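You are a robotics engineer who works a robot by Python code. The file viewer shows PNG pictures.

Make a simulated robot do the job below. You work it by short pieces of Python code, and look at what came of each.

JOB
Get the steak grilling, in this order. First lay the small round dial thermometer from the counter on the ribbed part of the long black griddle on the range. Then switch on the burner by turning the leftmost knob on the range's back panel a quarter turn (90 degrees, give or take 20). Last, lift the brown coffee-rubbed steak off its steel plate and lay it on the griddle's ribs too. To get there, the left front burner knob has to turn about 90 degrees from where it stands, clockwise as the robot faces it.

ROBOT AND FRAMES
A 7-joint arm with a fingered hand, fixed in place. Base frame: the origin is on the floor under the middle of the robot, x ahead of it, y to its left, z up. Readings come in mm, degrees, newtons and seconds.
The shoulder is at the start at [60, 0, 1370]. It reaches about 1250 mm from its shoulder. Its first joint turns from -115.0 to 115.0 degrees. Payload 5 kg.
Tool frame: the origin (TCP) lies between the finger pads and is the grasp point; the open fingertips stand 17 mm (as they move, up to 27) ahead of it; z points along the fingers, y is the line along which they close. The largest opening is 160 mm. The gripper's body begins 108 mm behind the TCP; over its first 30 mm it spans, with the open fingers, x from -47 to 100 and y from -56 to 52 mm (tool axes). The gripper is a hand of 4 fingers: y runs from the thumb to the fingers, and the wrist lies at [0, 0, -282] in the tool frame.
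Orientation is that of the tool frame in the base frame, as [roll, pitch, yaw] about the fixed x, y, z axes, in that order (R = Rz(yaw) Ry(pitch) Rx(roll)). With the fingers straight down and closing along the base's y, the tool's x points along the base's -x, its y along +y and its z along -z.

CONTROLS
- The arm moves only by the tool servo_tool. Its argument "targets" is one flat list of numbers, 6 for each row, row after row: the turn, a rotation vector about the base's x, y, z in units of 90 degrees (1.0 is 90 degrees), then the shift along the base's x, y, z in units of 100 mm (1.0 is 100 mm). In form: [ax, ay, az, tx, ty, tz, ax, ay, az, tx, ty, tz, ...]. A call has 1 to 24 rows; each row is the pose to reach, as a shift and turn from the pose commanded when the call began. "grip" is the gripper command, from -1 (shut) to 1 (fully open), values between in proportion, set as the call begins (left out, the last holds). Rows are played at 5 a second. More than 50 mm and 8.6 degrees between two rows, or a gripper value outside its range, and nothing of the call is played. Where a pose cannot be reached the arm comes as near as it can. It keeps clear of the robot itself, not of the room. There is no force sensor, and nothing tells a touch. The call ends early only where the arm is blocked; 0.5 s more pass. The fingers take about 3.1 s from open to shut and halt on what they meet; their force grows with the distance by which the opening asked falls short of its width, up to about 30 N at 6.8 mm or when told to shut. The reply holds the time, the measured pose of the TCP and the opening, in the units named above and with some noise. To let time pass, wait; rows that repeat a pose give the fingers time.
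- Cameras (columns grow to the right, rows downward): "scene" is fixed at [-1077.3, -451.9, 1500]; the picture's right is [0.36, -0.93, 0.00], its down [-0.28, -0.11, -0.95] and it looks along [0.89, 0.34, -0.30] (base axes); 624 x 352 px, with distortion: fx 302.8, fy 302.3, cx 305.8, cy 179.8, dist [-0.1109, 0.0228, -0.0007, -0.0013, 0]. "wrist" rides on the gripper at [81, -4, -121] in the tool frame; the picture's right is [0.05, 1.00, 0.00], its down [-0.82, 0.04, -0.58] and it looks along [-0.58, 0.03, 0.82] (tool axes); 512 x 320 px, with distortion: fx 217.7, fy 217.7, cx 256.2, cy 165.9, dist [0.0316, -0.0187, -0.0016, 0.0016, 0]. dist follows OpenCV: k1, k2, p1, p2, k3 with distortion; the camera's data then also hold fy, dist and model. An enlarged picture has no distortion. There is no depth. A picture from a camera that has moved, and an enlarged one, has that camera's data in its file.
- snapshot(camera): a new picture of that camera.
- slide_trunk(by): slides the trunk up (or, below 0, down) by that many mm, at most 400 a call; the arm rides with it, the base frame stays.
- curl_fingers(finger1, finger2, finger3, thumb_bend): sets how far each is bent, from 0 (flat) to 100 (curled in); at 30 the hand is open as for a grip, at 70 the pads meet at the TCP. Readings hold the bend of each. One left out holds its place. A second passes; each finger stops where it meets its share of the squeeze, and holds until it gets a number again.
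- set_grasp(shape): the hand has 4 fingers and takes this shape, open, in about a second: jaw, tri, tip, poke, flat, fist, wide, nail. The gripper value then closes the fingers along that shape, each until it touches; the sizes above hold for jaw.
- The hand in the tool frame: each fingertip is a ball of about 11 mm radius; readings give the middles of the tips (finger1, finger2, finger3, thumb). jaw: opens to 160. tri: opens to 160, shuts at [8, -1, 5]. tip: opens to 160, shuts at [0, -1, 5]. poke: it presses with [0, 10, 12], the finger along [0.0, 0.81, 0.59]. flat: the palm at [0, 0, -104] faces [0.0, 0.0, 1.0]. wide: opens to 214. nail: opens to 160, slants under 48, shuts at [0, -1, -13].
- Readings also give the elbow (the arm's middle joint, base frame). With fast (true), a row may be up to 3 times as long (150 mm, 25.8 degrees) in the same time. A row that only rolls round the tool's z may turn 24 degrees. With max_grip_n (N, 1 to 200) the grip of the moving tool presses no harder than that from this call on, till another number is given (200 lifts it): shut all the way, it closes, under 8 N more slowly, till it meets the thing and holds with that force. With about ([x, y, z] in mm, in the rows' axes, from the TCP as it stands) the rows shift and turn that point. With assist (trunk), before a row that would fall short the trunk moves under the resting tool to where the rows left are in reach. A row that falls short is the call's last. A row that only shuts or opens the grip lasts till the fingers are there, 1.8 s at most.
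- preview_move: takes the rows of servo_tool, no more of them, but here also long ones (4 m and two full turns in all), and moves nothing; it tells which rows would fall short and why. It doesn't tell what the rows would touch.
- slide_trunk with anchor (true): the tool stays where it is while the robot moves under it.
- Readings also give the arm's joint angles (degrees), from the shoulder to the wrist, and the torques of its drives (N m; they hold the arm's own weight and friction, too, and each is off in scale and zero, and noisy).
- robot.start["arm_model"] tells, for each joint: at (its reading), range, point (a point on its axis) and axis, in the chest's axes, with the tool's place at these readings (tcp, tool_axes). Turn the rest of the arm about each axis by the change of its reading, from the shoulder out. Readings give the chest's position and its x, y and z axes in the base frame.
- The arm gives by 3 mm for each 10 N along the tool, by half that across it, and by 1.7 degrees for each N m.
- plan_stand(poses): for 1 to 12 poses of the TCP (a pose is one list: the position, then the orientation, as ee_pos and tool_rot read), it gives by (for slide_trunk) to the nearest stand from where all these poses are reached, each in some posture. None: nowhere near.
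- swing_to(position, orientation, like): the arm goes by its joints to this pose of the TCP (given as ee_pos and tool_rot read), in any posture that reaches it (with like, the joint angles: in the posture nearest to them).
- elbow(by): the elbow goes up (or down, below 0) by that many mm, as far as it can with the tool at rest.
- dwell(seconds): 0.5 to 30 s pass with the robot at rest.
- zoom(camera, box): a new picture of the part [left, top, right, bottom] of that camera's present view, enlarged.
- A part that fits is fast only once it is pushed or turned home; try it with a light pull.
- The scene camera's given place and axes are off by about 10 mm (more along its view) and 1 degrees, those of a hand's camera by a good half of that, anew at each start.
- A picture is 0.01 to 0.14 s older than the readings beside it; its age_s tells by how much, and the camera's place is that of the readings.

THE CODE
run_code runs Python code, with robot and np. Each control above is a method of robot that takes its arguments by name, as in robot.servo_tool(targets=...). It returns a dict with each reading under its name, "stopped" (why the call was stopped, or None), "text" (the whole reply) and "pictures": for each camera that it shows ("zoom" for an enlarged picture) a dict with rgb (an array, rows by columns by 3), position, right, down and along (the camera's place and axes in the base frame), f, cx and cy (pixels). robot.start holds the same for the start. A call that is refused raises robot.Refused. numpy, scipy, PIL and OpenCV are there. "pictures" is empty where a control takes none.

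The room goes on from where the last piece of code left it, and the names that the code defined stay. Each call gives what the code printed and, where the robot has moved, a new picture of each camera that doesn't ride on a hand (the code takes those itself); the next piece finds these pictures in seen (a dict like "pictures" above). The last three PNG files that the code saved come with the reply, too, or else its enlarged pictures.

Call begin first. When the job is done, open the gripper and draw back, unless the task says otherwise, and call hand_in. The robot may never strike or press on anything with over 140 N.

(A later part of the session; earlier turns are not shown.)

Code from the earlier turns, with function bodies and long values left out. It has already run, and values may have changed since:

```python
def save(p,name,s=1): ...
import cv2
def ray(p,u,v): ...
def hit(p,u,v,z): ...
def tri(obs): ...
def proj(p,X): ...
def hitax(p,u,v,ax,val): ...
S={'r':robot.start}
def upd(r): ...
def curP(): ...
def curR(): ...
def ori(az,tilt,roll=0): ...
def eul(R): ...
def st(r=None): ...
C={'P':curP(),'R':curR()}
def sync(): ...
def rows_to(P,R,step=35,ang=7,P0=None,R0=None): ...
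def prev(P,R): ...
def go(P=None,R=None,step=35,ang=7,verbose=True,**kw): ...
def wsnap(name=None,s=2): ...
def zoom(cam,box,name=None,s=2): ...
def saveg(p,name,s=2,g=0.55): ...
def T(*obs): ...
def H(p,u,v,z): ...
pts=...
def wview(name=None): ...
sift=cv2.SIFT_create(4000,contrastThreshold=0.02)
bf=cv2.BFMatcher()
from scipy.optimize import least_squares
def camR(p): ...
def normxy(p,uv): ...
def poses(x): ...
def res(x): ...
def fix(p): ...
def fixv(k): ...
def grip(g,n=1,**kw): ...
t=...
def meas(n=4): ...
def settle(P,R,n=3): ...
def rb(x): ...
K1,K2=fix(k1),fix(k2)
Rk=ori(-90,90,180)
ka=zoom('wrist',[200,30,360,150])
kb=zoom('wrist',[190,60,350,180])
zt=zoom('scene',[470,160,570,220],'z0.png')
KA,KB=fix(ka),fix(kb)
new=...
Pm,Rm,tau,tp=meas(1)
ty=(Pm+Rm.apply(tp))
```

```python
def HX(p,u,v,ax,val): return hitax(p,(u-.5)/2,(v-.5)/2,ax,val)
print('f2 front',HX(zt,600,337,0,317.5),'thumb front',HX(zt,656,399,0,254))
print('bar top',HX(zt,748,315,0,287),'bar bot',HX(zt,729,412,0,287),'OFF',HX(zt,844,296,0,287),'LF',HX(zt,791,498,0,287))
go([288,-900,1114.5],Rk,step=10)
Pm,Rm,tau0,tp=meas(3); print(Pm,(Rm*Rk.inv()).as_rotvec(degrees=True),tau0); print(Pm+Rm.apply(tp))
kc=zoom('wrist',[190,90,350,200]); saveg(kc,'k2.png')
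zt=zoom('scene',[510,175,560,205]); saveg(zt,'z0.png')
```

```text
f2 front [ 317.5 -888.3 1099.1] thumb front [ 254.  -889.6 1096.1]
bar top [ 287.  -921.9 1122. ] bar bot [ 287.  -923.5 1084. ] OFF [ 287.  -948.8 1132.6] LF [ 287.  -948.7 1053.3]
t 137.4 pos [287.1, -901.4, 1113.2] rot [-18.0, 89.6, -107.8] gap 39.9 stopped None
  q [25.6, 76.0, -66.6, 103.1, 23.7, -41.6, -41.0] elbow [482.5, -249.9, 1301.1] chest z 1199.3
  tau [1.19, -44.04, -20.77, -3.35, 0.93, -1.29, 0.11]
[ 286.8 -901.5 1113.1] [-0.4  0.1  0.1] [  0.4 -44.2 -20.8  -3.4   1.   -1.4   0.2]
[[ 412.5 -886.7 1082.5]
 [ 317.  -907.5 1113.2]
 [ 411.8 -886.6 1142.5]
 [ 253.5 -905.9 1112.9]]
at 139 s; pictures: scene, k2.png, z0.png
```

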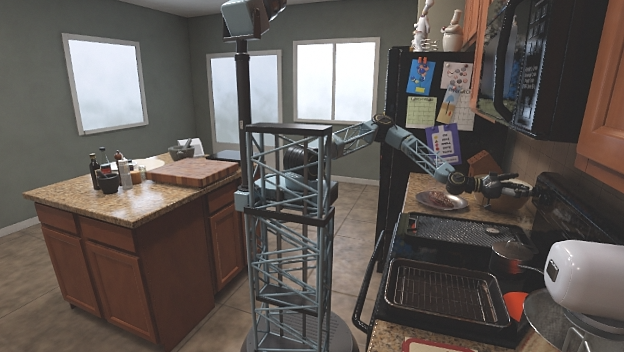

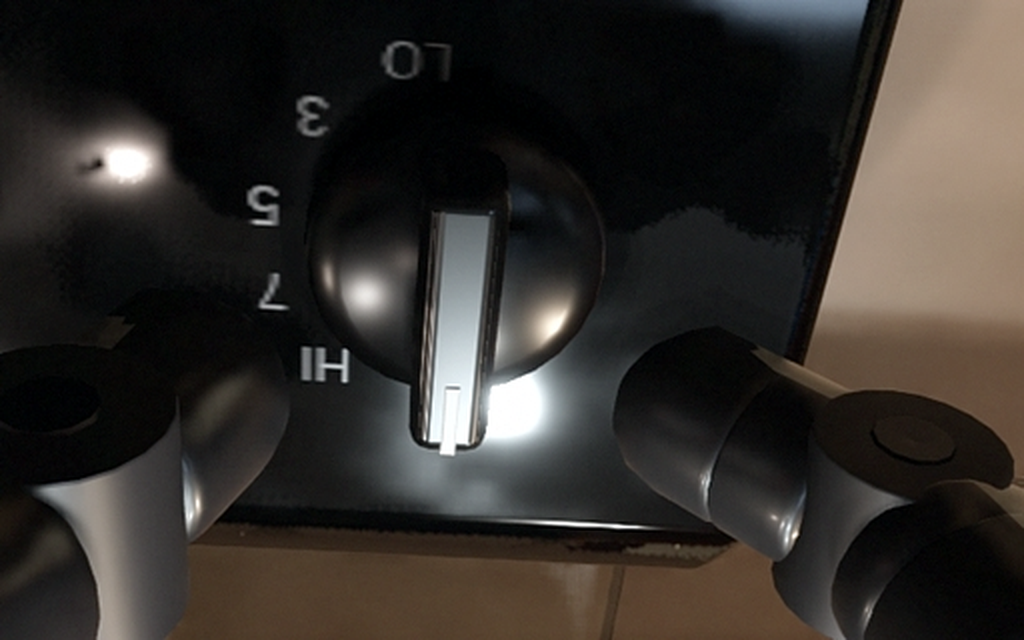

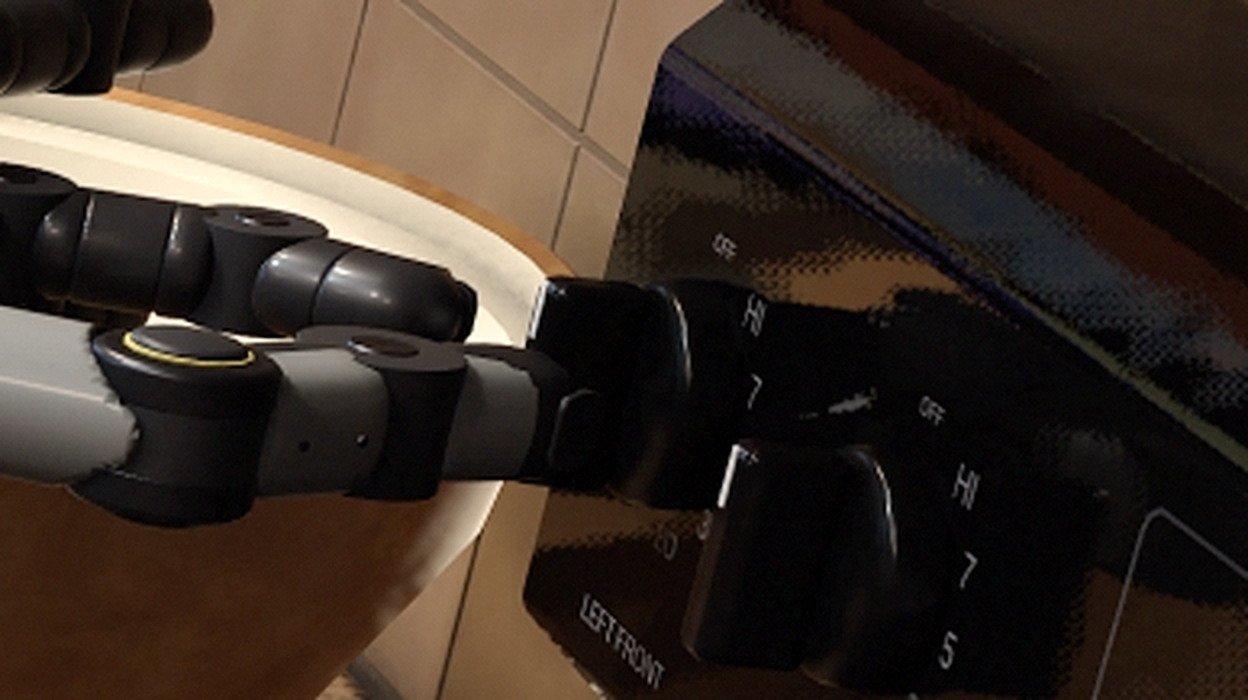

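```python
go(C['P']+[0,0,-2.5],verbose=False)
grip(-0.76,3,max_grip_n=20)
go(C['P']+[0,-8,0],step=3,verbose=False)
Pm,Rm,tau0,tp=meas(3); print(Pm,tau0)
for k in range(8):
    go(C['P']+[0,-1.5,0],verbose=False); Pm,Rm,tau,tp=meas(2); print(C['P'],Pm,np.round(tau-tau0,2).tolist(),tp[[1,3]].ravel())
    if abs(tau[3]-tau0[3])>0.8 or abs(tau[0]-tau0[0])>0.9: break
kc=zoom('wrist',[190,90,350,200]); saveg(kc,'k2.png')
zt=zoom('scene',[510,175,560,205]); saveg(zt,'z0.png')
```

```text
g -0.76 gap 18.1 [[30.0, 122.7, -12.9], [-0.8, 19.2, 6.0], [-29.5, 122.5, -12.9], [-0.4, -21.8, 3.4]] [2.0, 65.0, 2.0, 65.0] None
[ 287.9 -908.1 1109.5] [  0.6 -44.5 -20.8  -3.4   1.   -1.4   0.1]
[ 288.  -909.5 1112. ] [ 287.4 -911.7 1109.6] [0.02, -0.3, -0.11, -0.01, -0.04, -0.01, -0.03] [ -0.8  19.2   6.   -0.4 -21.8   3.4]
[ 288. -911. 1112.] [ 287.5 -911.9 1109.3] [0.26, -0.1, -0.08, -0.09, -0.04, -0.04, -0.01] [ -0.8  19.2   6.   -0.4 -21.8   3.4]
[ 288.  -912.5 1112. ] [ 287.  -914.2 1110.2] [0.2, -0.41, 0.12, -0.02, -0.03, -0.02, -0.01] [ -0.8  19.2   6.   -0.4 -21.8   3.4]
[ 288. -914. 1112.] [ 286.6 -912.8 1110.4] [0.0, -0.28, -0.4, -0.16, -0.05, 0.0, -0.01] [ -0.8  19.2   6.   -0.4 -21.8   3.4]
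[ 288.  -915.5 1112. ] [ 287.2 -915.6 1110.9] [0.06, -0.45, 0.11, -0.12, -0.03, -0.04, -0.05] [ -0.8  19.2   6.   -0.4 -21.8   3.4]
[ 288. -917. 1112.] [ 287.3 -916.9 1111. ] [-0.13, -0.45, 0.11, -0.12, -0.04, -0.03, -0.04] [ -0.8  19.2   6.   -0.4 -21.8   3.4]
[ 288.  -918.5 1112. ] [ 288.6 -917.8 1112.5] [1.38, -0.8, -0.53, -0.14, 0.02, 0.17, 0.03] [ -0.8  19.2   6.   -0.4 -21.8   3.4]
at 154 s; pictures: scene, k2.png, z0.png
```

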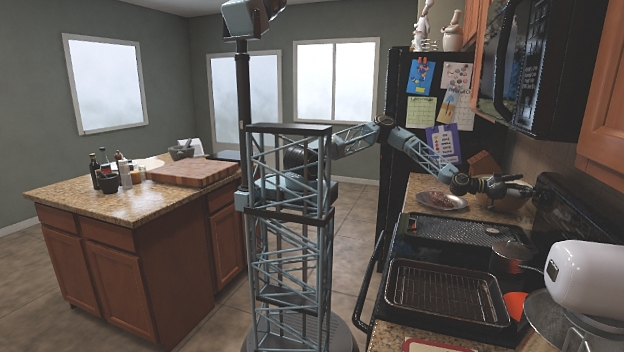

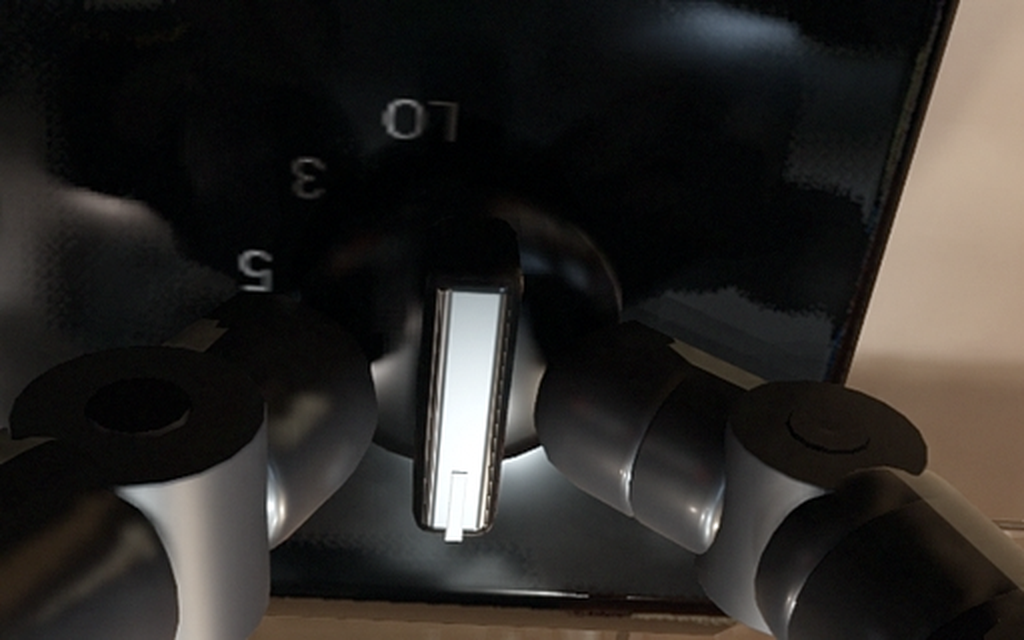

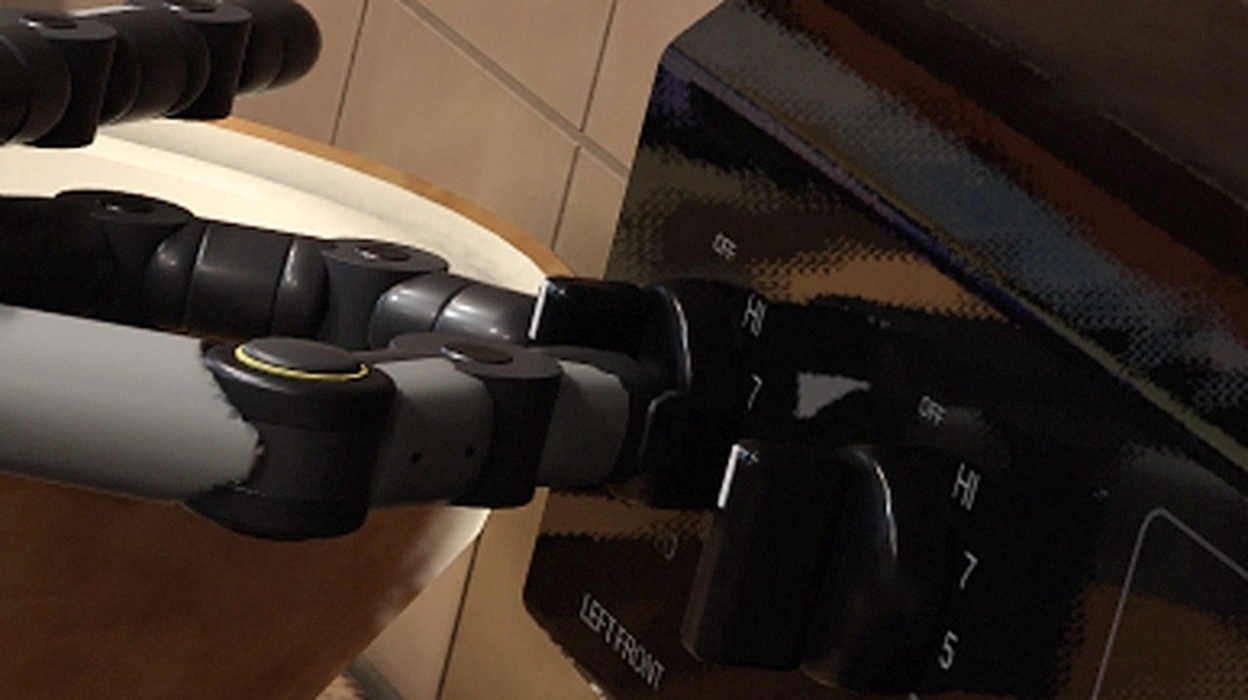

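```python
go(C['P']+[0.5,2,-0.5],verbose=False)
grip(-1,5,max_grip_n=20)
Pm,Rm,tau0,tp=meas(2); print(Pm,tau0,tp)
kc=zoom('wrist',[190,90,350,200]); saveg(kc,'k1.png')
prev(C['P'],ori(-90,90,270))
Pk=C['P'].copy()
go(Pk,ori(-90,90,205),ang=3)
Pm,Rm,tau,tp=meas(2); print(Pm,tau,tp)
kd=zoom('wrist',[190,90,350,200]); saveg(kd,'k2.png')
zt=zoom('scene',[500,165,580,215]); saveg(zt,'z0.png')
```

```text
g -1 gap 10.0 [[29.9, 108.3, -1.9], [-0.4, 13.1, 5.3], [-29.9, 109.3, -2.7], [-0.6, -16.1, 3.1]] [16.0, 69.0, 15.0, 68.0] None
[ 288.2 -917.5 1111.6] [  1.3 -44.5 -21.2  -2.6   1.1  -1.1   0.1] [[ 30.   99.7   2. ]
 [ -0.4  13.1   5.3]
 [-30.2 107.1  -1.4]
 [  0.5 -14.5   3. ]]
every row is in reach
fingertips at the last pose, as now bent (base frame): [[318.0, -920.0, 1208.0], [288.0, -922.0, 1124.0], [258.0, -917.0, 1217.0], [288.0, -920.0, 1096.0]]
t 159.7 pos [288.3, -917.4, 1111.7] rot [89.9, 65.1, 0.0] gap 10.1 stopped None
  q [31.0, 69.4, -58.1, 100.5, 25.6, -43.9, -27.8] elbow [450.5, -276.6, 1355.3] chest z 1199.3
  tau [1.48, -43.16, -17.94, -3.95, 0.89, -1.18, 0.1]
[ 288.3 -917.4 1111.6] [  1.  -43.6 -17.6  -3.9   0.8  -1.1   0.1] [[ 29.8  95.4   4.3]
 [ -0.4  13.1   5.3]
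 [-30.2  95.    5.7]
 [  0.5 -14.5   3. ]]
at 161 s; pictures: scene, k1.png, k2.png, z0.png
```

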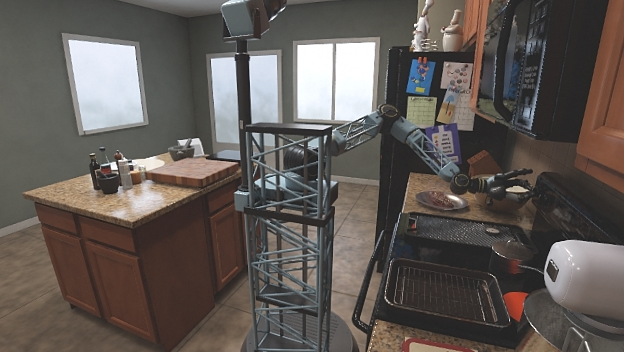

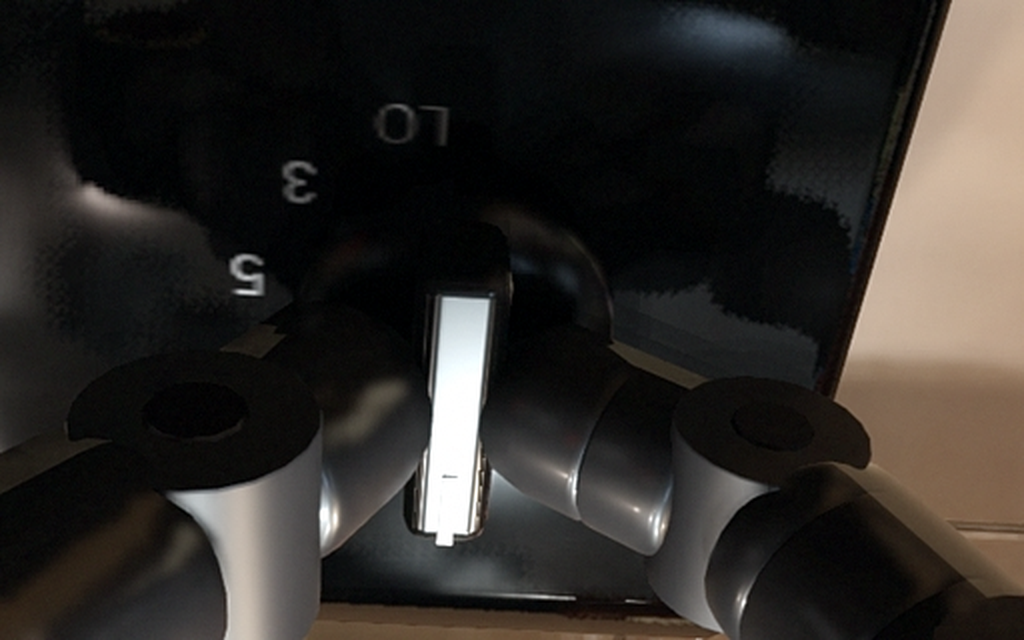

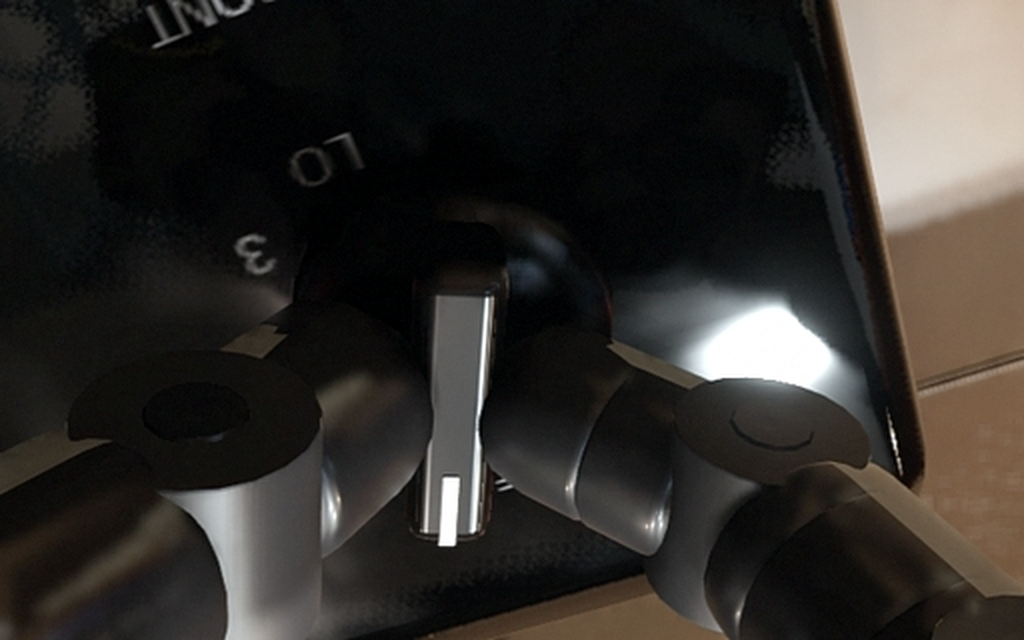

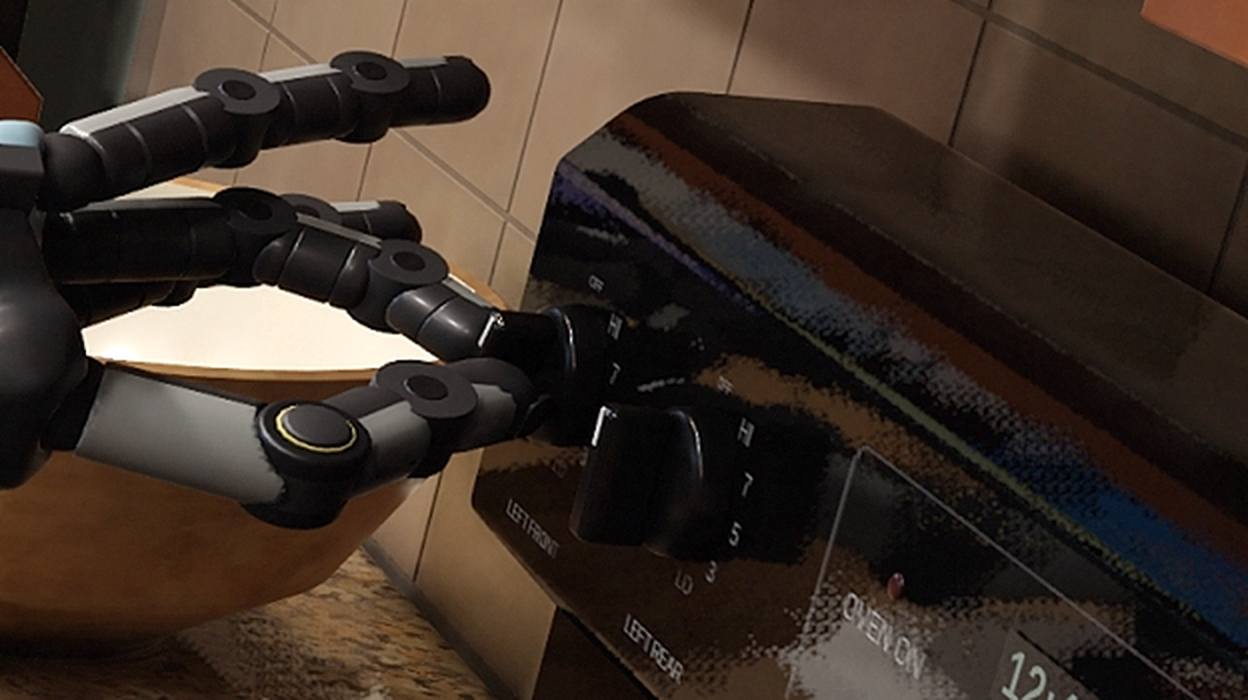

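```python
go(Pk,ori(-90,90,240),ang=3); print(S['r']['fingertips'])
go(Pk,ori(-90,90,271),ang=3)
Pm,Rm,tau,tp=meas(2); print(Pm,tau,tp)
kd=zoom('wrist',[190,90,350,200]); saveg(kd,'k2.png')
zt=zoom('scene',[500,165,580,215]); saveg(zt,'z0.png')
```

```text
t 163.3 pos [288.5, -917.3, 1111.7] rot [89.7, 30.1, -0.1] gap 9.9 stopped None
  q [37.8, 61.4, -45.9, 100.5, 26.9, -48.9, -6.6] elbow [399.3, -302.2, 1412.7] chest z 1199.3
  tau [-1.78, -43.0, -11.39, -6.59, 0.0, -1.18, 0.04]
[[29.8, 95.4, 4.3], [-0.4, 13.1, 5.3], [-30.0, 94.4, 4.5], [0.5, -14.5, 3.0]]
t 165.8 pos [288.3, -917.4, 1111.9] rot [89.9, -0.8, -0.4] gap 9.8 stopped None
  q [44.7, 56.2, -35.1, 100.4, 27.3, -52.2, 14.1] elbow [347.9, -322.2, 1449.9] chest z 1199.3
  tau [0.11, -45.39, -10.61, -9.79, -0.03, -1.83, 0.01]
[ 288.3 -917.4 1111.9] [ -0.1 -45.7 -10.7  -9.3   0.   -1.8   0.1] [[ 29.8  95.4   4.3]
 [ -0.4  13.1   5.3]
 [-30.   94.4   4.5]
 [  0.5 -14.5   3. ]]
at 167 s; pictures: scene, k2.png, z0.png
```

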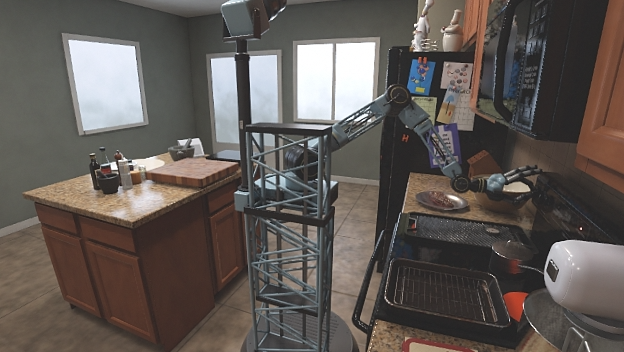

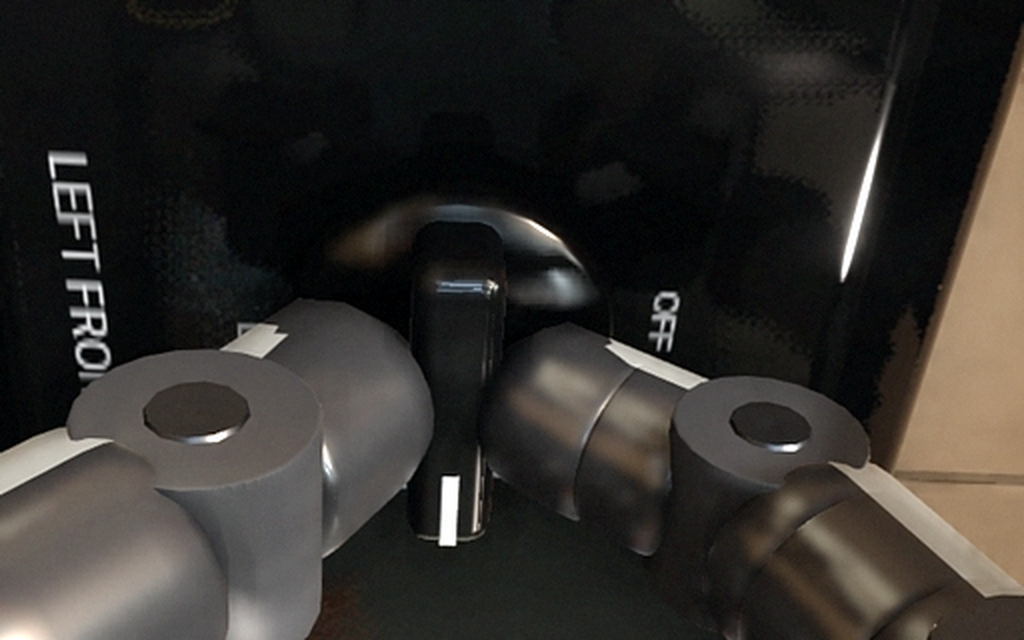

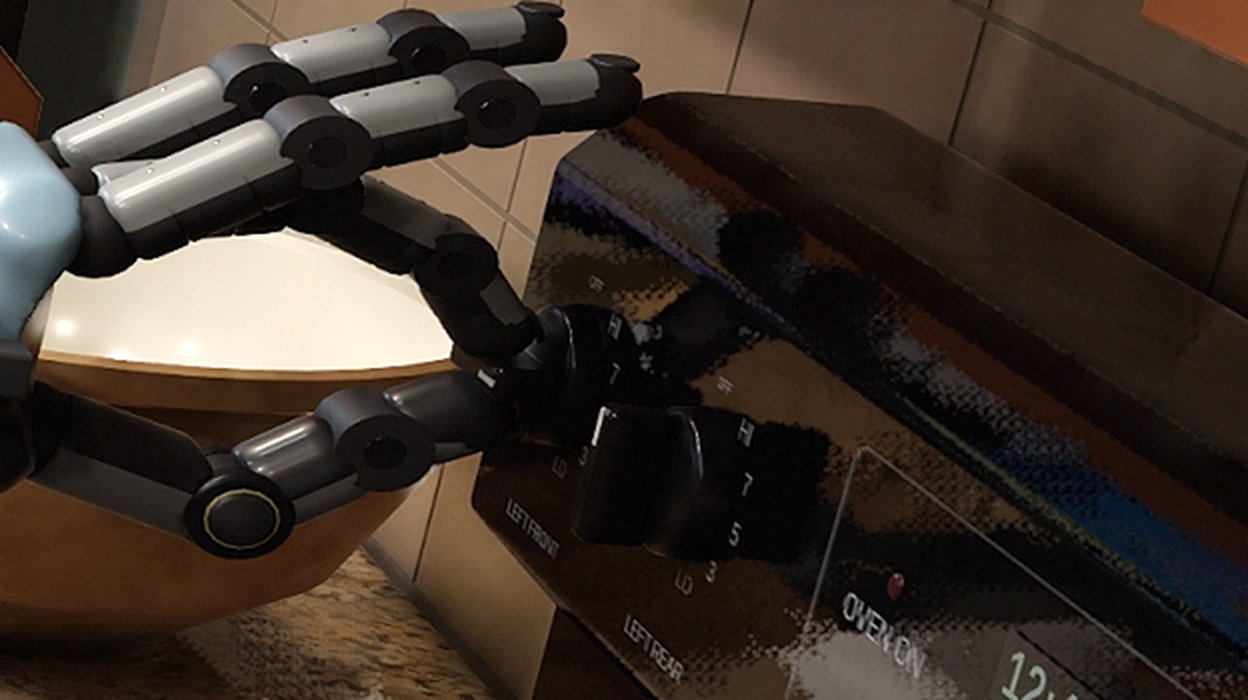

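```python
r=grip(-0.55,6)
if r['finger_gap']>28:
    go(C['P']+[0,30,0],step=6)
    go([270,-780,1125],None,step=25)
    go(None,ori(-90,85,0))
    go([275,-790,1120],None)
    ke=zoom('wrist',[200,35,360,135]); saveg(ke,'k2.png')
    wsnap('w1.png')
```

```text
g -0.55 gap 37.9 [[29.9, 125.2, -14.8], [-0.1, 27.7, 6.5], [-30.2, 123.1, -14.7], [0.4, -30.9, 3.5]] [1.0, 61.0, 2.0, 60.0] None
t 170.7 pos [287.5, -884.8, 1110.9] rot [90.2, -0.9, -0.4] gap 37.9 stopped None
  q [42.7, 54.4, -35.1, 105.4, 27.5, -54.8, 14.5] elbow [356.2, -307.9, 1459.7] chest z 1199.3
  tau [0.67, -44.96, -12.08, -9.05, 0.39, -2.01, -0.03]
t 172.1 pos [268.6, -778.9, 1122.4] rot [90.2, -0.9, -0.4] gap 38.0 stopped None
  q [37.4, 47.5, -35.8, 121.5, 27.2, -63.2, 16.1] elbow [355.2, -255.5, 1510.5] chest z 1199.3
  tau [-0.22, -39.69, -9.97, -7.83, 0.42, -2.07, -0.03]
t 175.2 pos [270.0, -779.9, 1124.9] rot [-179.2, -84.9, -90.7] gap 38.0 stopped None
  q [58.6, 38.3, -10.3, 121.9, 25.1, -63.8, 87.4] elbow [232.2, -298.2, 1566.0] chest z 1199.3
  tau [1.16, -40.07, -4.11, -9.04, -0.21, -2.03, -0.15]
t 175.8 pos [274.7, -788.8, 1119.9] rot [179.6, -84.9, -89.5] gap 38.0 stopped None
  q [58.5, 39.5, -10.2, 120.2, 25.5, -63.3, 87.1] elbow [238.6, -301.0, 1558.0] chest z 1199.3
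  tau [0.97, -39.34, -3.84, -8.59, -0.27, -2.17, -0.09]
at 176 s; pictures: scene, k2.png, w1.png
```

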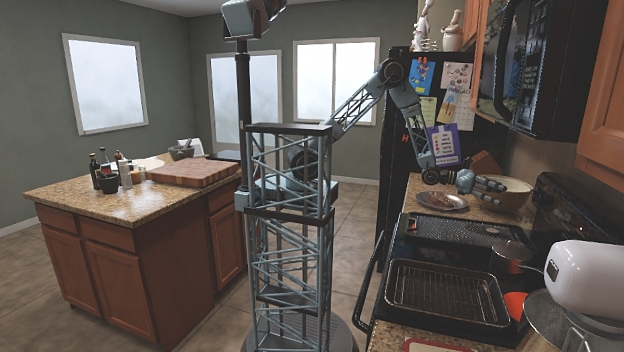

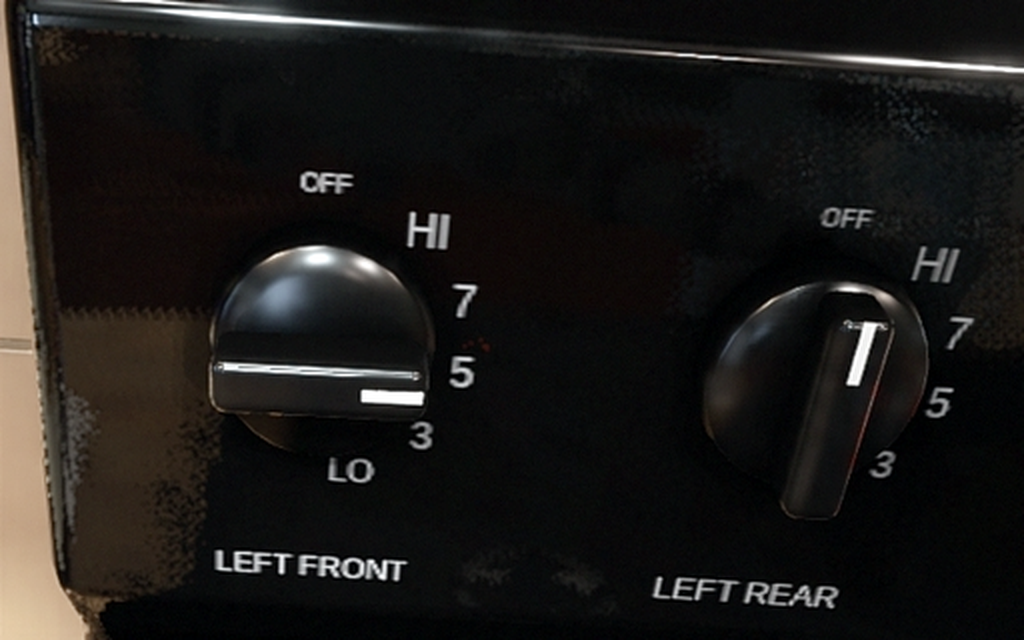

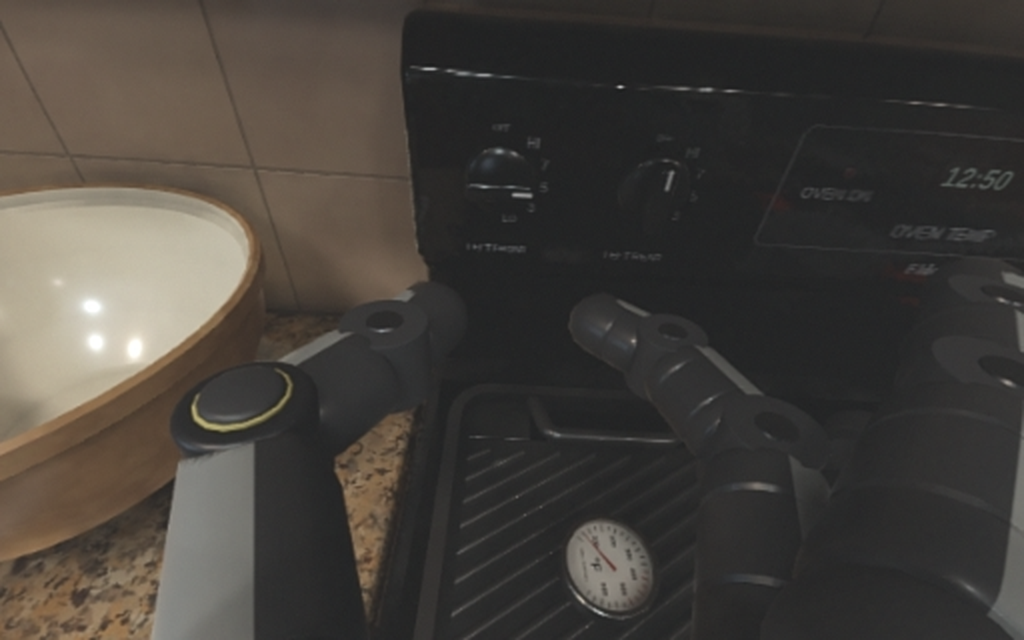

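```python
KE=fix(ke); a=HX(KE,218,367,1,-919); b=HX(KE,416,376,1,-919); print(a,b,np.degrees(np.arctan2(-(b-a)[0],(b-a)[2])))
go([300,-620,1150],ori(-75,60))
r=upd(robot.set_grasp(shape='jaw'))
go([480,-560,1080],ori(-60,35)); robot.dwell(seconds=0.5)
s1=wsnap(); u,v=proj(s1,[560,-600,935])[0]; s1z=zoom('wrist',[u-112,v-70,u+112,v+70],'s1.png')
go([600,-620,1080],ori(-60,25)); robot.dwell(seconds=0.5)
s2=wsnap('w1.png'); u,v=proj(s2,[560,-600,935])[0]; s2z=zoom('wrist',[u-112,v-70,u+112,v+70],'s2.png')
```

```text
[ 303.5 -919.  1114.3] [ 267.5 -919.  1114.8] 89.12033391706433
t 177.4 pos [299.9, -618.8, 1148.6] rot [179.9, -59.9, -74.8] gap 38.0 stopped None
  q [58.7, 14.0, -7.4, 137.2, 13.4, -31.1, 84.5] elbow [138.6, -142.8, 1673.6] chest z 1199.3
  tau [1.12, -26.45, -1.07, -11.1, -0.23, -1.8, -0.05]
t 180.0 pos [480.6, -560.5, 1079.5] rot [179.9, -34.8, -59.9] gap 158.7 stopped None
  q [33.3, 22.9, -20.7, 120.4, 31.4, 4.2, 69.1] elbow [245.1, -140.1, 1646.7] chest z 1198.8
  tau [-0.71, -31.94, -3.37, -11.92, -0.18, -1.2, -0.04]
t 181.7 pos [601.6, -620.0, 1081.5] rot [179.8, -24.9, -59.9] gap 158.7 stopped None
  q [24.0, 38.6, -33.2, 93.7, 28.8, 30.5, 81.2] elbow [362.6, -161.9, 1565.5] chest z 1199.5
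  tau [0.69, -41.5, -7.95, -13.23, -0.07, -0.84, -0.02]
at 182 s; pictures: scene, s1.png, w1.png, s2.png
```

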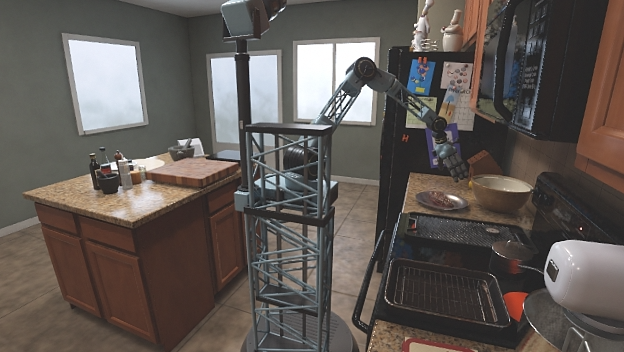

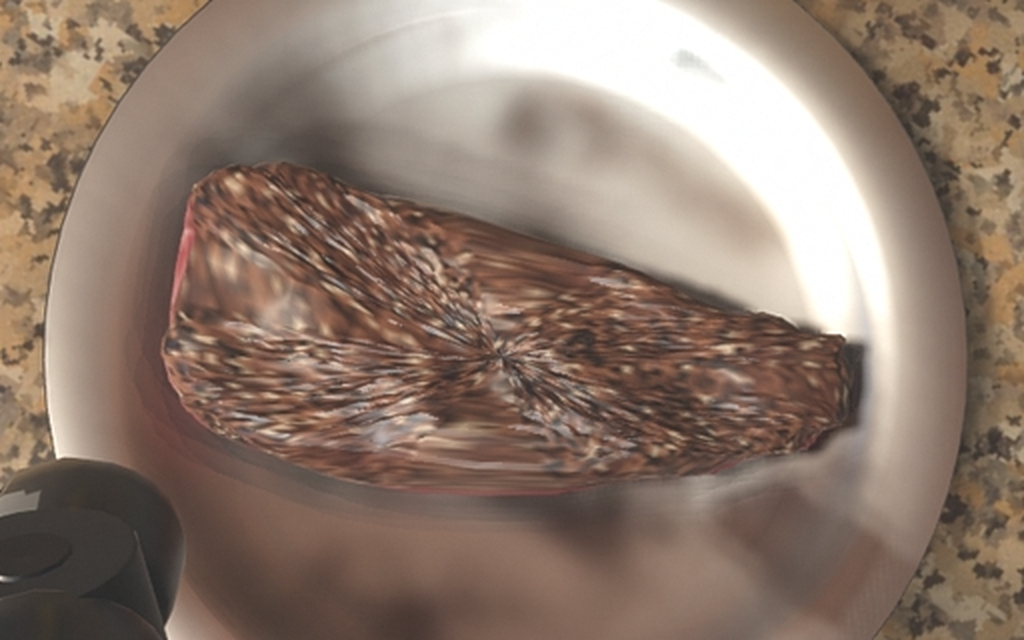

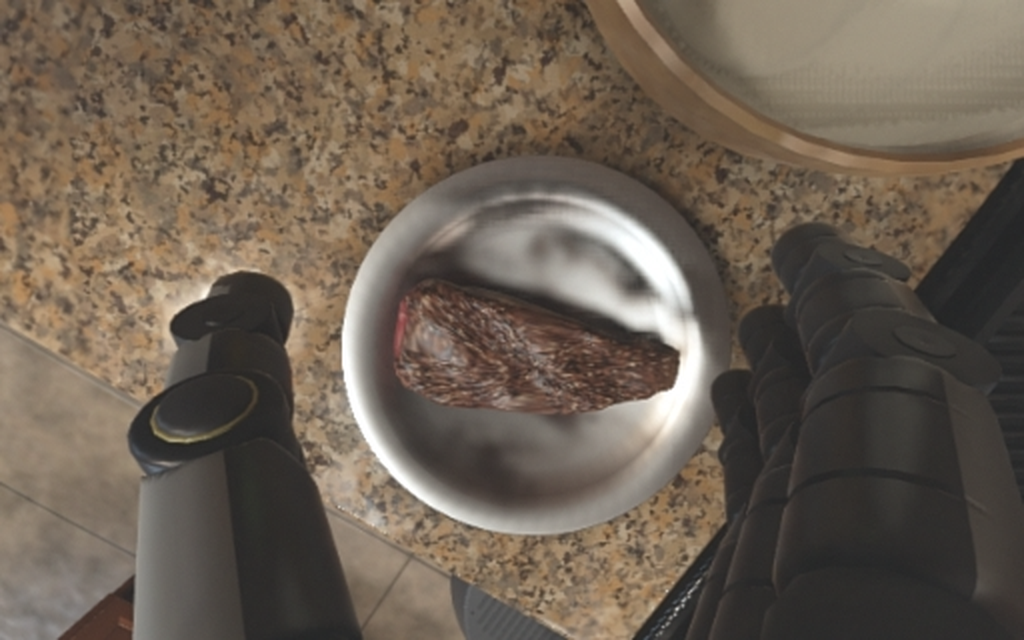

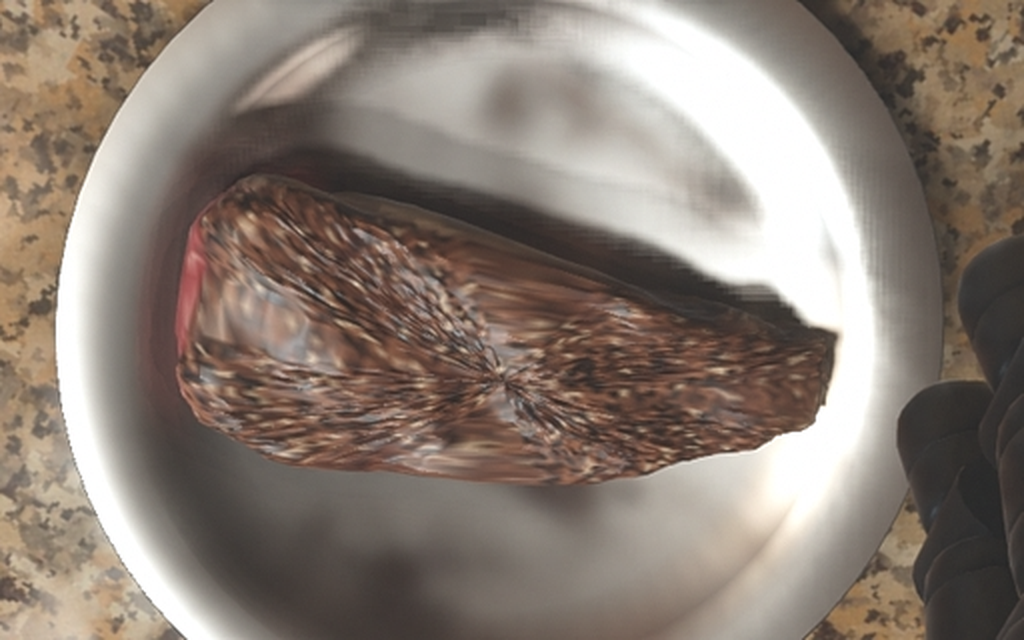

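```python
S1,S2=fix(s1z),fix(s2z)
g1=cv2.cvtColor(s1z['rgb'],cv2.COLOR_RGB2GRAY);g2=cv2.cvtColor(s2z['rgb'],cv2.COLOR_RGB2GRAY)
ka_,da=sift.detectAndCompute(g1,None);kb_,db=sift.detectAndCompute(g2,None)
mm=[a for a,b in bf.knnMatch(da,db,k=2) if a.distance<0.7*b.distance]
XS=[]
for m in mm:
    X,e=tri([(S1,*ka_[m.queryIdx].pt),(S2,*kb_[m.trainIdx].pt)])
    if e.max()<1.5: XS.append(X)
XS=np.array(XS); rr=np.hypot(XS[:,0]-555,XS[:,1]+595)
print('counter',np.median(XS[rr>135,2]),(rr>135).sum())
on=XS[(rr<100)&(XS[:,2]>925)]; print(len(on)); print(on[np.argsort(on[:,0])][::max(1,len(on)//25)])
print('centre',T((S1,502,355),(S2,502,379)))
o1=[(195,190),(230,166),(285,163),(400,200),(500,228),(620,265),(760,313),(845,338),(848,420),(800,452),(700,475),(560,492),(430,492),(320,472),(200,425),(163,355),(175,270)]
o2=[(195,220),(255,175),(400,200),(500,237),(620,280),(760,312),(836,335),(820,420),(770,442),(680,463),(570,484),(450,480),(290,465),(200,422),(177,370),(180,280)]
O1=np.array([H(S1,u,v,935) for u,v in o1]);O2=np.array([H(S2,u,v,935) for u,v in o2])
def cen(O):
    m=cv2.moments(O[:,:2].astype(np.float32)); return m['m10']/m['m00'],m['m01']/m['m00'],np.degrees(0.5*np.arctan2(2*m['mu11'],m['mu20']-m['mu02']))
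print(cen(O1),cen(O2))
obs=[(S1,[(45,350),(75,190),(200,5),(800,15),(930,190),(967,380),(900,630)]),(fix(s2),[(342,350),(400,212),(545,156),(680,212),(540,534),(420,490),(660,490)])]
s=least_squares(rb,[560,-600,930,125]); print('plate',s.x,np.round(s.fun,1))
import matplotlib; matplotlib.use('Agg'); import matplotlib.pyplot as plt
plt.figure(figsize=(7,7)); plt.plot(*O1[:,:2].T,'o-');plt.plot(*O2[:,:2].T,'o-'); plt.scatter(on[:,0],on[:,1],c=on[:,2]);plt.colorbar()
t=np.linspace(0,6.3,60); plt.plot(s.x[0]+s.x[3]*np.cos(t),s.x[1]+s.x[3]*np.sin(t)); plt.axis('equal'); plt.grid(); plt.savefig('p.png')
```

```text
counter 916.7016884653473 131
97
[[ 481.  -630.6  946.3]
 [ 487.6 -625.9  948.9]
 [ 499.5 -618.4  949.6]
 [ 504.3 -609.   947.3]
 [ 505.3 -600.7  948.5]
 [ 506.1 -602.1  948.3]
 [ 512.6 -610.7  949.5]
 [ 518.4 -625.7  950.5]
 [ 521.4 -582.1  951.7]
 [ 526.8 -602.9  951.9]
 [ 529.  -601.1  952.5]
 [ 535.2 -600.2  952.2]
 [ 538.  -570.3  951. ]
 [ 538.7 -595.6  954. ]
 [ 542.7 -608.   952.7]
 [ 546.2 -611.9  950.9]
 [ 548.3 -608.2  952. ]
 [ 552.5 -601.2  954. ]
 [ 555.7 -564.3  951.7]
 [ 559.1 -606.9  953.1]
 [ 581.1 -574.   950.8]
 [ 583.7 -595.5  950.5]
 [ 585.9 -605.9  951.3]
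 [ 591.7 -579.1  950.9]
 [ 593.  -577.   951.6]
 [ 597.5 -581.   951.7]
 [ 608.8 -583.   952.5]
 [ 609.6 -573.2  955.3]
 [ 616.4 -600.7  951.7]
 [ 622.9 -542.4  954.9]
 [ 626.6 -592.5  953.5]
 [ 629.3 -599.   950.5]
 [ 637.5 -583.4  954.9]]
centre (array([ 558.6, -587.1,  950.4]), array([1.1, 1.1]))
(569.5758556789328, -586.5797902776953, np.float64(23.112648467048928)) (568.6221751479198, -584.8619280949323, np.float64(24.088760861647174))
plate [ 558.  -589.7  933.4  136.5] [ 0.4  1.   2.8 -1.  -0.7 -0.2  4.1  0.9 -0.3 -1.8 -0.7  0.  -4.2 -0.3]
Traceback (most recent call last):
  File "code39", line 22, in <module>
    import matplotlib; matplotlib.use('Agg'); import matplotlib.pyplot as plt
    ^^^^^^^^^^^^^^^^^
ModuleNotFoundError: No module named 'matplotlib'
at 182 s; pictures: none, as the robot has not moved
```

```python
O1=np.array([H(S1,u,v,940) for u,v in o1]);O2=np.array([H(S2,u,v,940) for u,v in o2]); print(cen(O1),cen(O2))
Cs=np.array([568,-585.5,940.]); Rs=ori(25,0)
print(Rs.inv().apply(O1-Cs)[:,:2].round().tolist()); print(Rs.inv().apply(O2-Cs)[:,:2].round().tolist())
grip(0.35,3)
go([568,-570,1080],ori(-20,10)); go([568,-585.5,1030],Rs,step=20)
Pm,Rm,tau0,tp=meas(2); print(Pm,eul(Rm),tau0,tp)
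s3=wsnap('w1.png')
zt=zoom('scene',[400,150,500,220],'z0.png')
```

```text
(568.1774847253486, -586.0650740008787, np.float64(23.112658588096696)) (569.4741381006813, -585.7375898476195, np.float64(24.08877791414455))
[[85.0, 34.0], [76.0, 43.0], [61.0, 46.0], [27.0, 40.0], [-3.0, 37.0], [-39.0, 31.0], [-81.0, 23.0], [-107.0, 20.0], [-111.0, -4.0], [-98.0, -15.0], [-70.0, -26.0], [-30.0, -37.0], [7.0, -42.0], [39.0, -41.0], [75.0, -32.0], [88.0, -14.0], [88.0, 11.0]]
[[87.0, 29.0], [71.0, 45.0], [28.0, 43.0], [-2.0, 37.0], [-40.0, 29.0], [-83.0, 25.0], [-107.0, 21.0], [-108.0, -5.0], [-94.0, -14.0], [-68.0, -25.0], [-35.0, -36.0], [2.0, -40.0], [51.0, -41.0], [79.0, -31.0], [88.0, -16.0], [89.0, 11.0]]
g 0.35 gap 106.0 [[30.1, 63.9, 5.5], [-0.4, 63.9, 6.3], [-29.2, 64.1, 6.4], [0.4, -66.9, 5.3]] [43.0, 43.0, 43.0, 44.0] None
t 186.4 pos [568.7, -569.7, 1077.9] rot [-179.7, -9.8, -20.1] gap 106.6 stopped None
  q [36.9, 36.1, -19.1, 90.3, 22.1, 48.9, 44.6] elbow [313.0, -210.7, 1575.7] chest z 1198.6
  tau [0.66, -43.71, -4.49, -13.71, 0.04, -0.34, 0.11]
t 188.2 pos [565.2, -585.2, 1029.1] rot [-179.9, 0.1, 25.1] gap 106.6 stopped None
  q [41.8, 43.1, -11.4, 82.0, 9.3, 55.9, 9.6] elbow [335.2, -253.9, 1534.6] chest z 1198.6
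  tau [-0.32, -45.78, -3.74, -14.1, 0.05, -0.11, 0.04]
[ 567.1 -585.2 1028.7] [-179.95, 0.1000000000000065, 25.00000000000001] [  0.6 -47.5  -3.5 -13.9  -0.   -0.1   0.1] [[ 30.1  63.9   5.5]
 [  0.7  64.5   6.2]
 [-29.2  64.1   6.4]
 [  0.4 -66.9   5.3]]
at 189 s; pictures: scene, w1.png, z0.png
```

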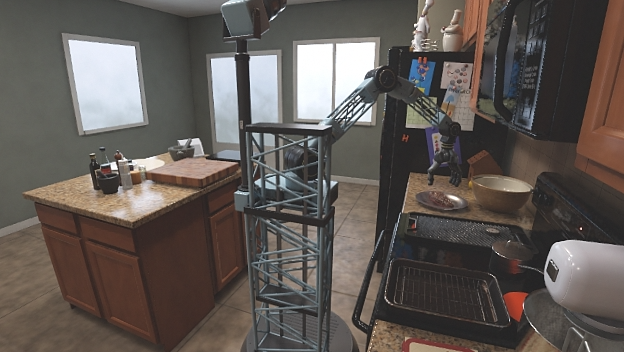

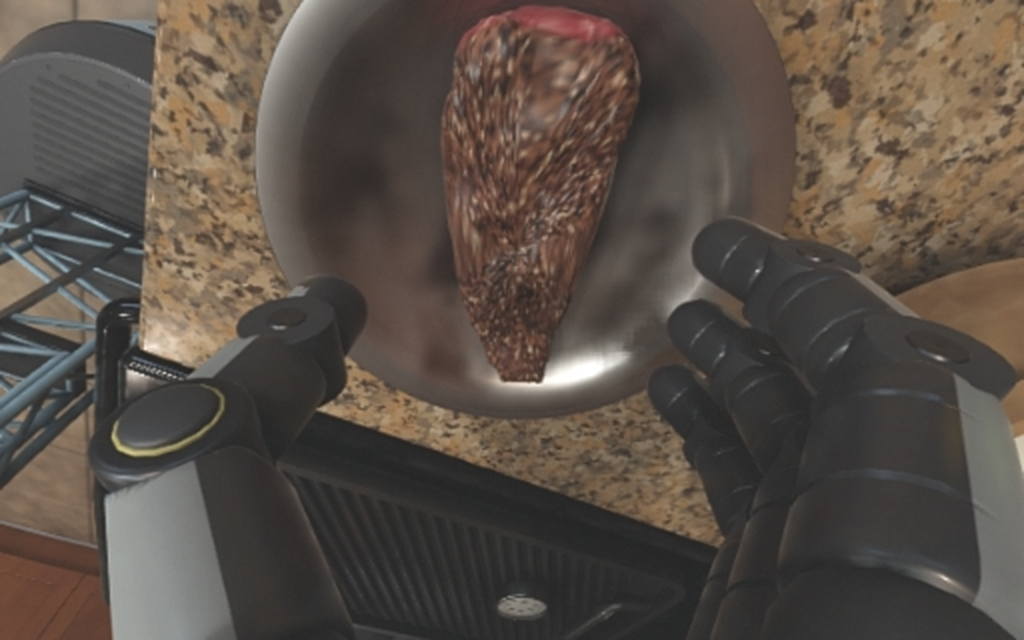

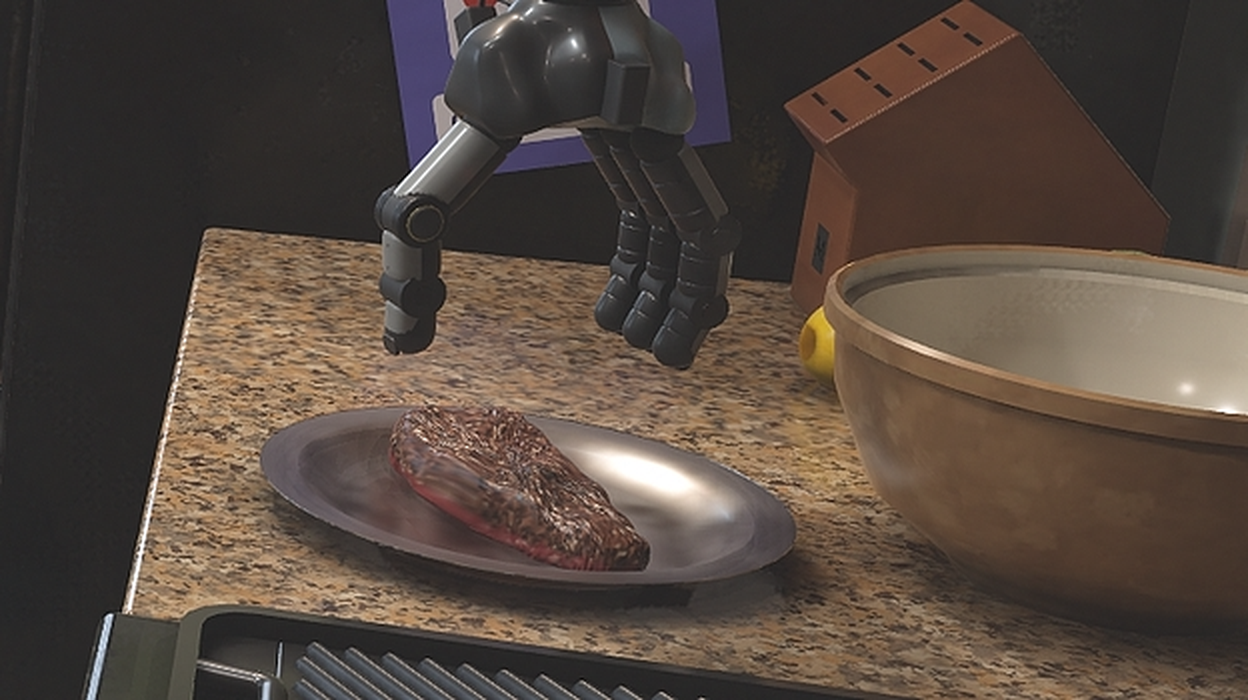

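```python
Rs=ori(24,0)
go([569,-584,975],Rs,step=15)
Pm,Rm,tau0,tp=meas(2)
s4=wsnap('w1.png')
go([569,-584,950],Rs,step=6)
Pm,Rm,tau0,tp=meas(3); print(Pm,tau0)
for k in range(7):
    go(C['P']+[0,0,-2],verbose=False); Pm,Rm,tau,tp=meas(2); print(C['P'],Pm,np.round(tau-tau0,2).tolist(),(Pm+Rm.apply(tp))[:,2])
    if tau[1]-tau0[1]>1.2: break
s4=wsnap('w2.png')
zt=zoom('scene',[410,175,480,220],'z0.png')
```

```text
t 190.4 pos [568.3, -584.4, 974.7] rot [-180.0, 0.2, 24.3] gap 106.6 stopped None
  q [41.9, 46.8, -11.1, 82.8, 10.1, 51.5, 9.7] elbow [346.1, -265.7, 1510.8] chest z 1198.6
  tau [0.48, -48.56, -3.53, -13.29, -0.06, -0.18, -0.04]
t 192.9 pos [569.4, -585.2, 949.1] rot [-179.9, 0.1, 23.9] gap 106.6 stopped None
  q [41.9, 48.6, -10.9, 83.0, 10.6, 49.6, 10.0] elbow [355.2, -271.9, 1496.1] chest z 1198.6
  tau [0.6, -49.56, -3.99, -12.73, -0.03, -0.18, 0.01]
[ 569.4 -585.2  949.2] [  0.7 -49.1  -3.9 -12.9  -0.1  -0.1   0. ]
[ 569. -584.  948.] [ 569.2 -582.8  946.7] [-0.1, 0.06, 0.04, 0.08, 0.02, 0.02, -0.04] [941.  940.4 940.2 941.5]
[ 569. -584.  946.] [ 570.2 -583.3  945.1] [-0.21, -0.28, 0.1, 0.02, 0.0, 0.02, -0.03] [939.4 938.8 938.6 939.9]
[ 569. -584.  944.] [ 568.1 -584.4  943.8] [-0.2, -0.23, -0.08, -0.09, 0.01, 0.03, -0.02] [938.1 937.5 937.3 938.6]
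[ 569. -584.  942.] [ 567.9 -584.5  941.6] [-0.08, -0.27, 0.13, -0.0, 0.02, 0.0, 0.02] [935.9 935.3 935.1 936.4]
[ 569. -584.  940.] [ 568.8 -585.5  939.3] [-0.2, -0.32, 0.21, 0.09, 0.01, -0.03, 0.0] [933.6 933.  932.8 934.1]
[ 569. -584.  938.] [ 567.4 -585.   937.4] [0.02, -0.05, 0.12, 0.08, -0.0, -0.02, 0.0] [931.7 931.1 930.9 932.2]
[ 569. -584.  936.] [ 568.2 -584.1  936.3] [-0.31, 1.97, 0.0, 1.61, -0.0, 0.19, 0.02] [930.5 930.6 930.1 930.8]
at 205 s; pictures: scene, w1.png, w2.png, z0.png
```

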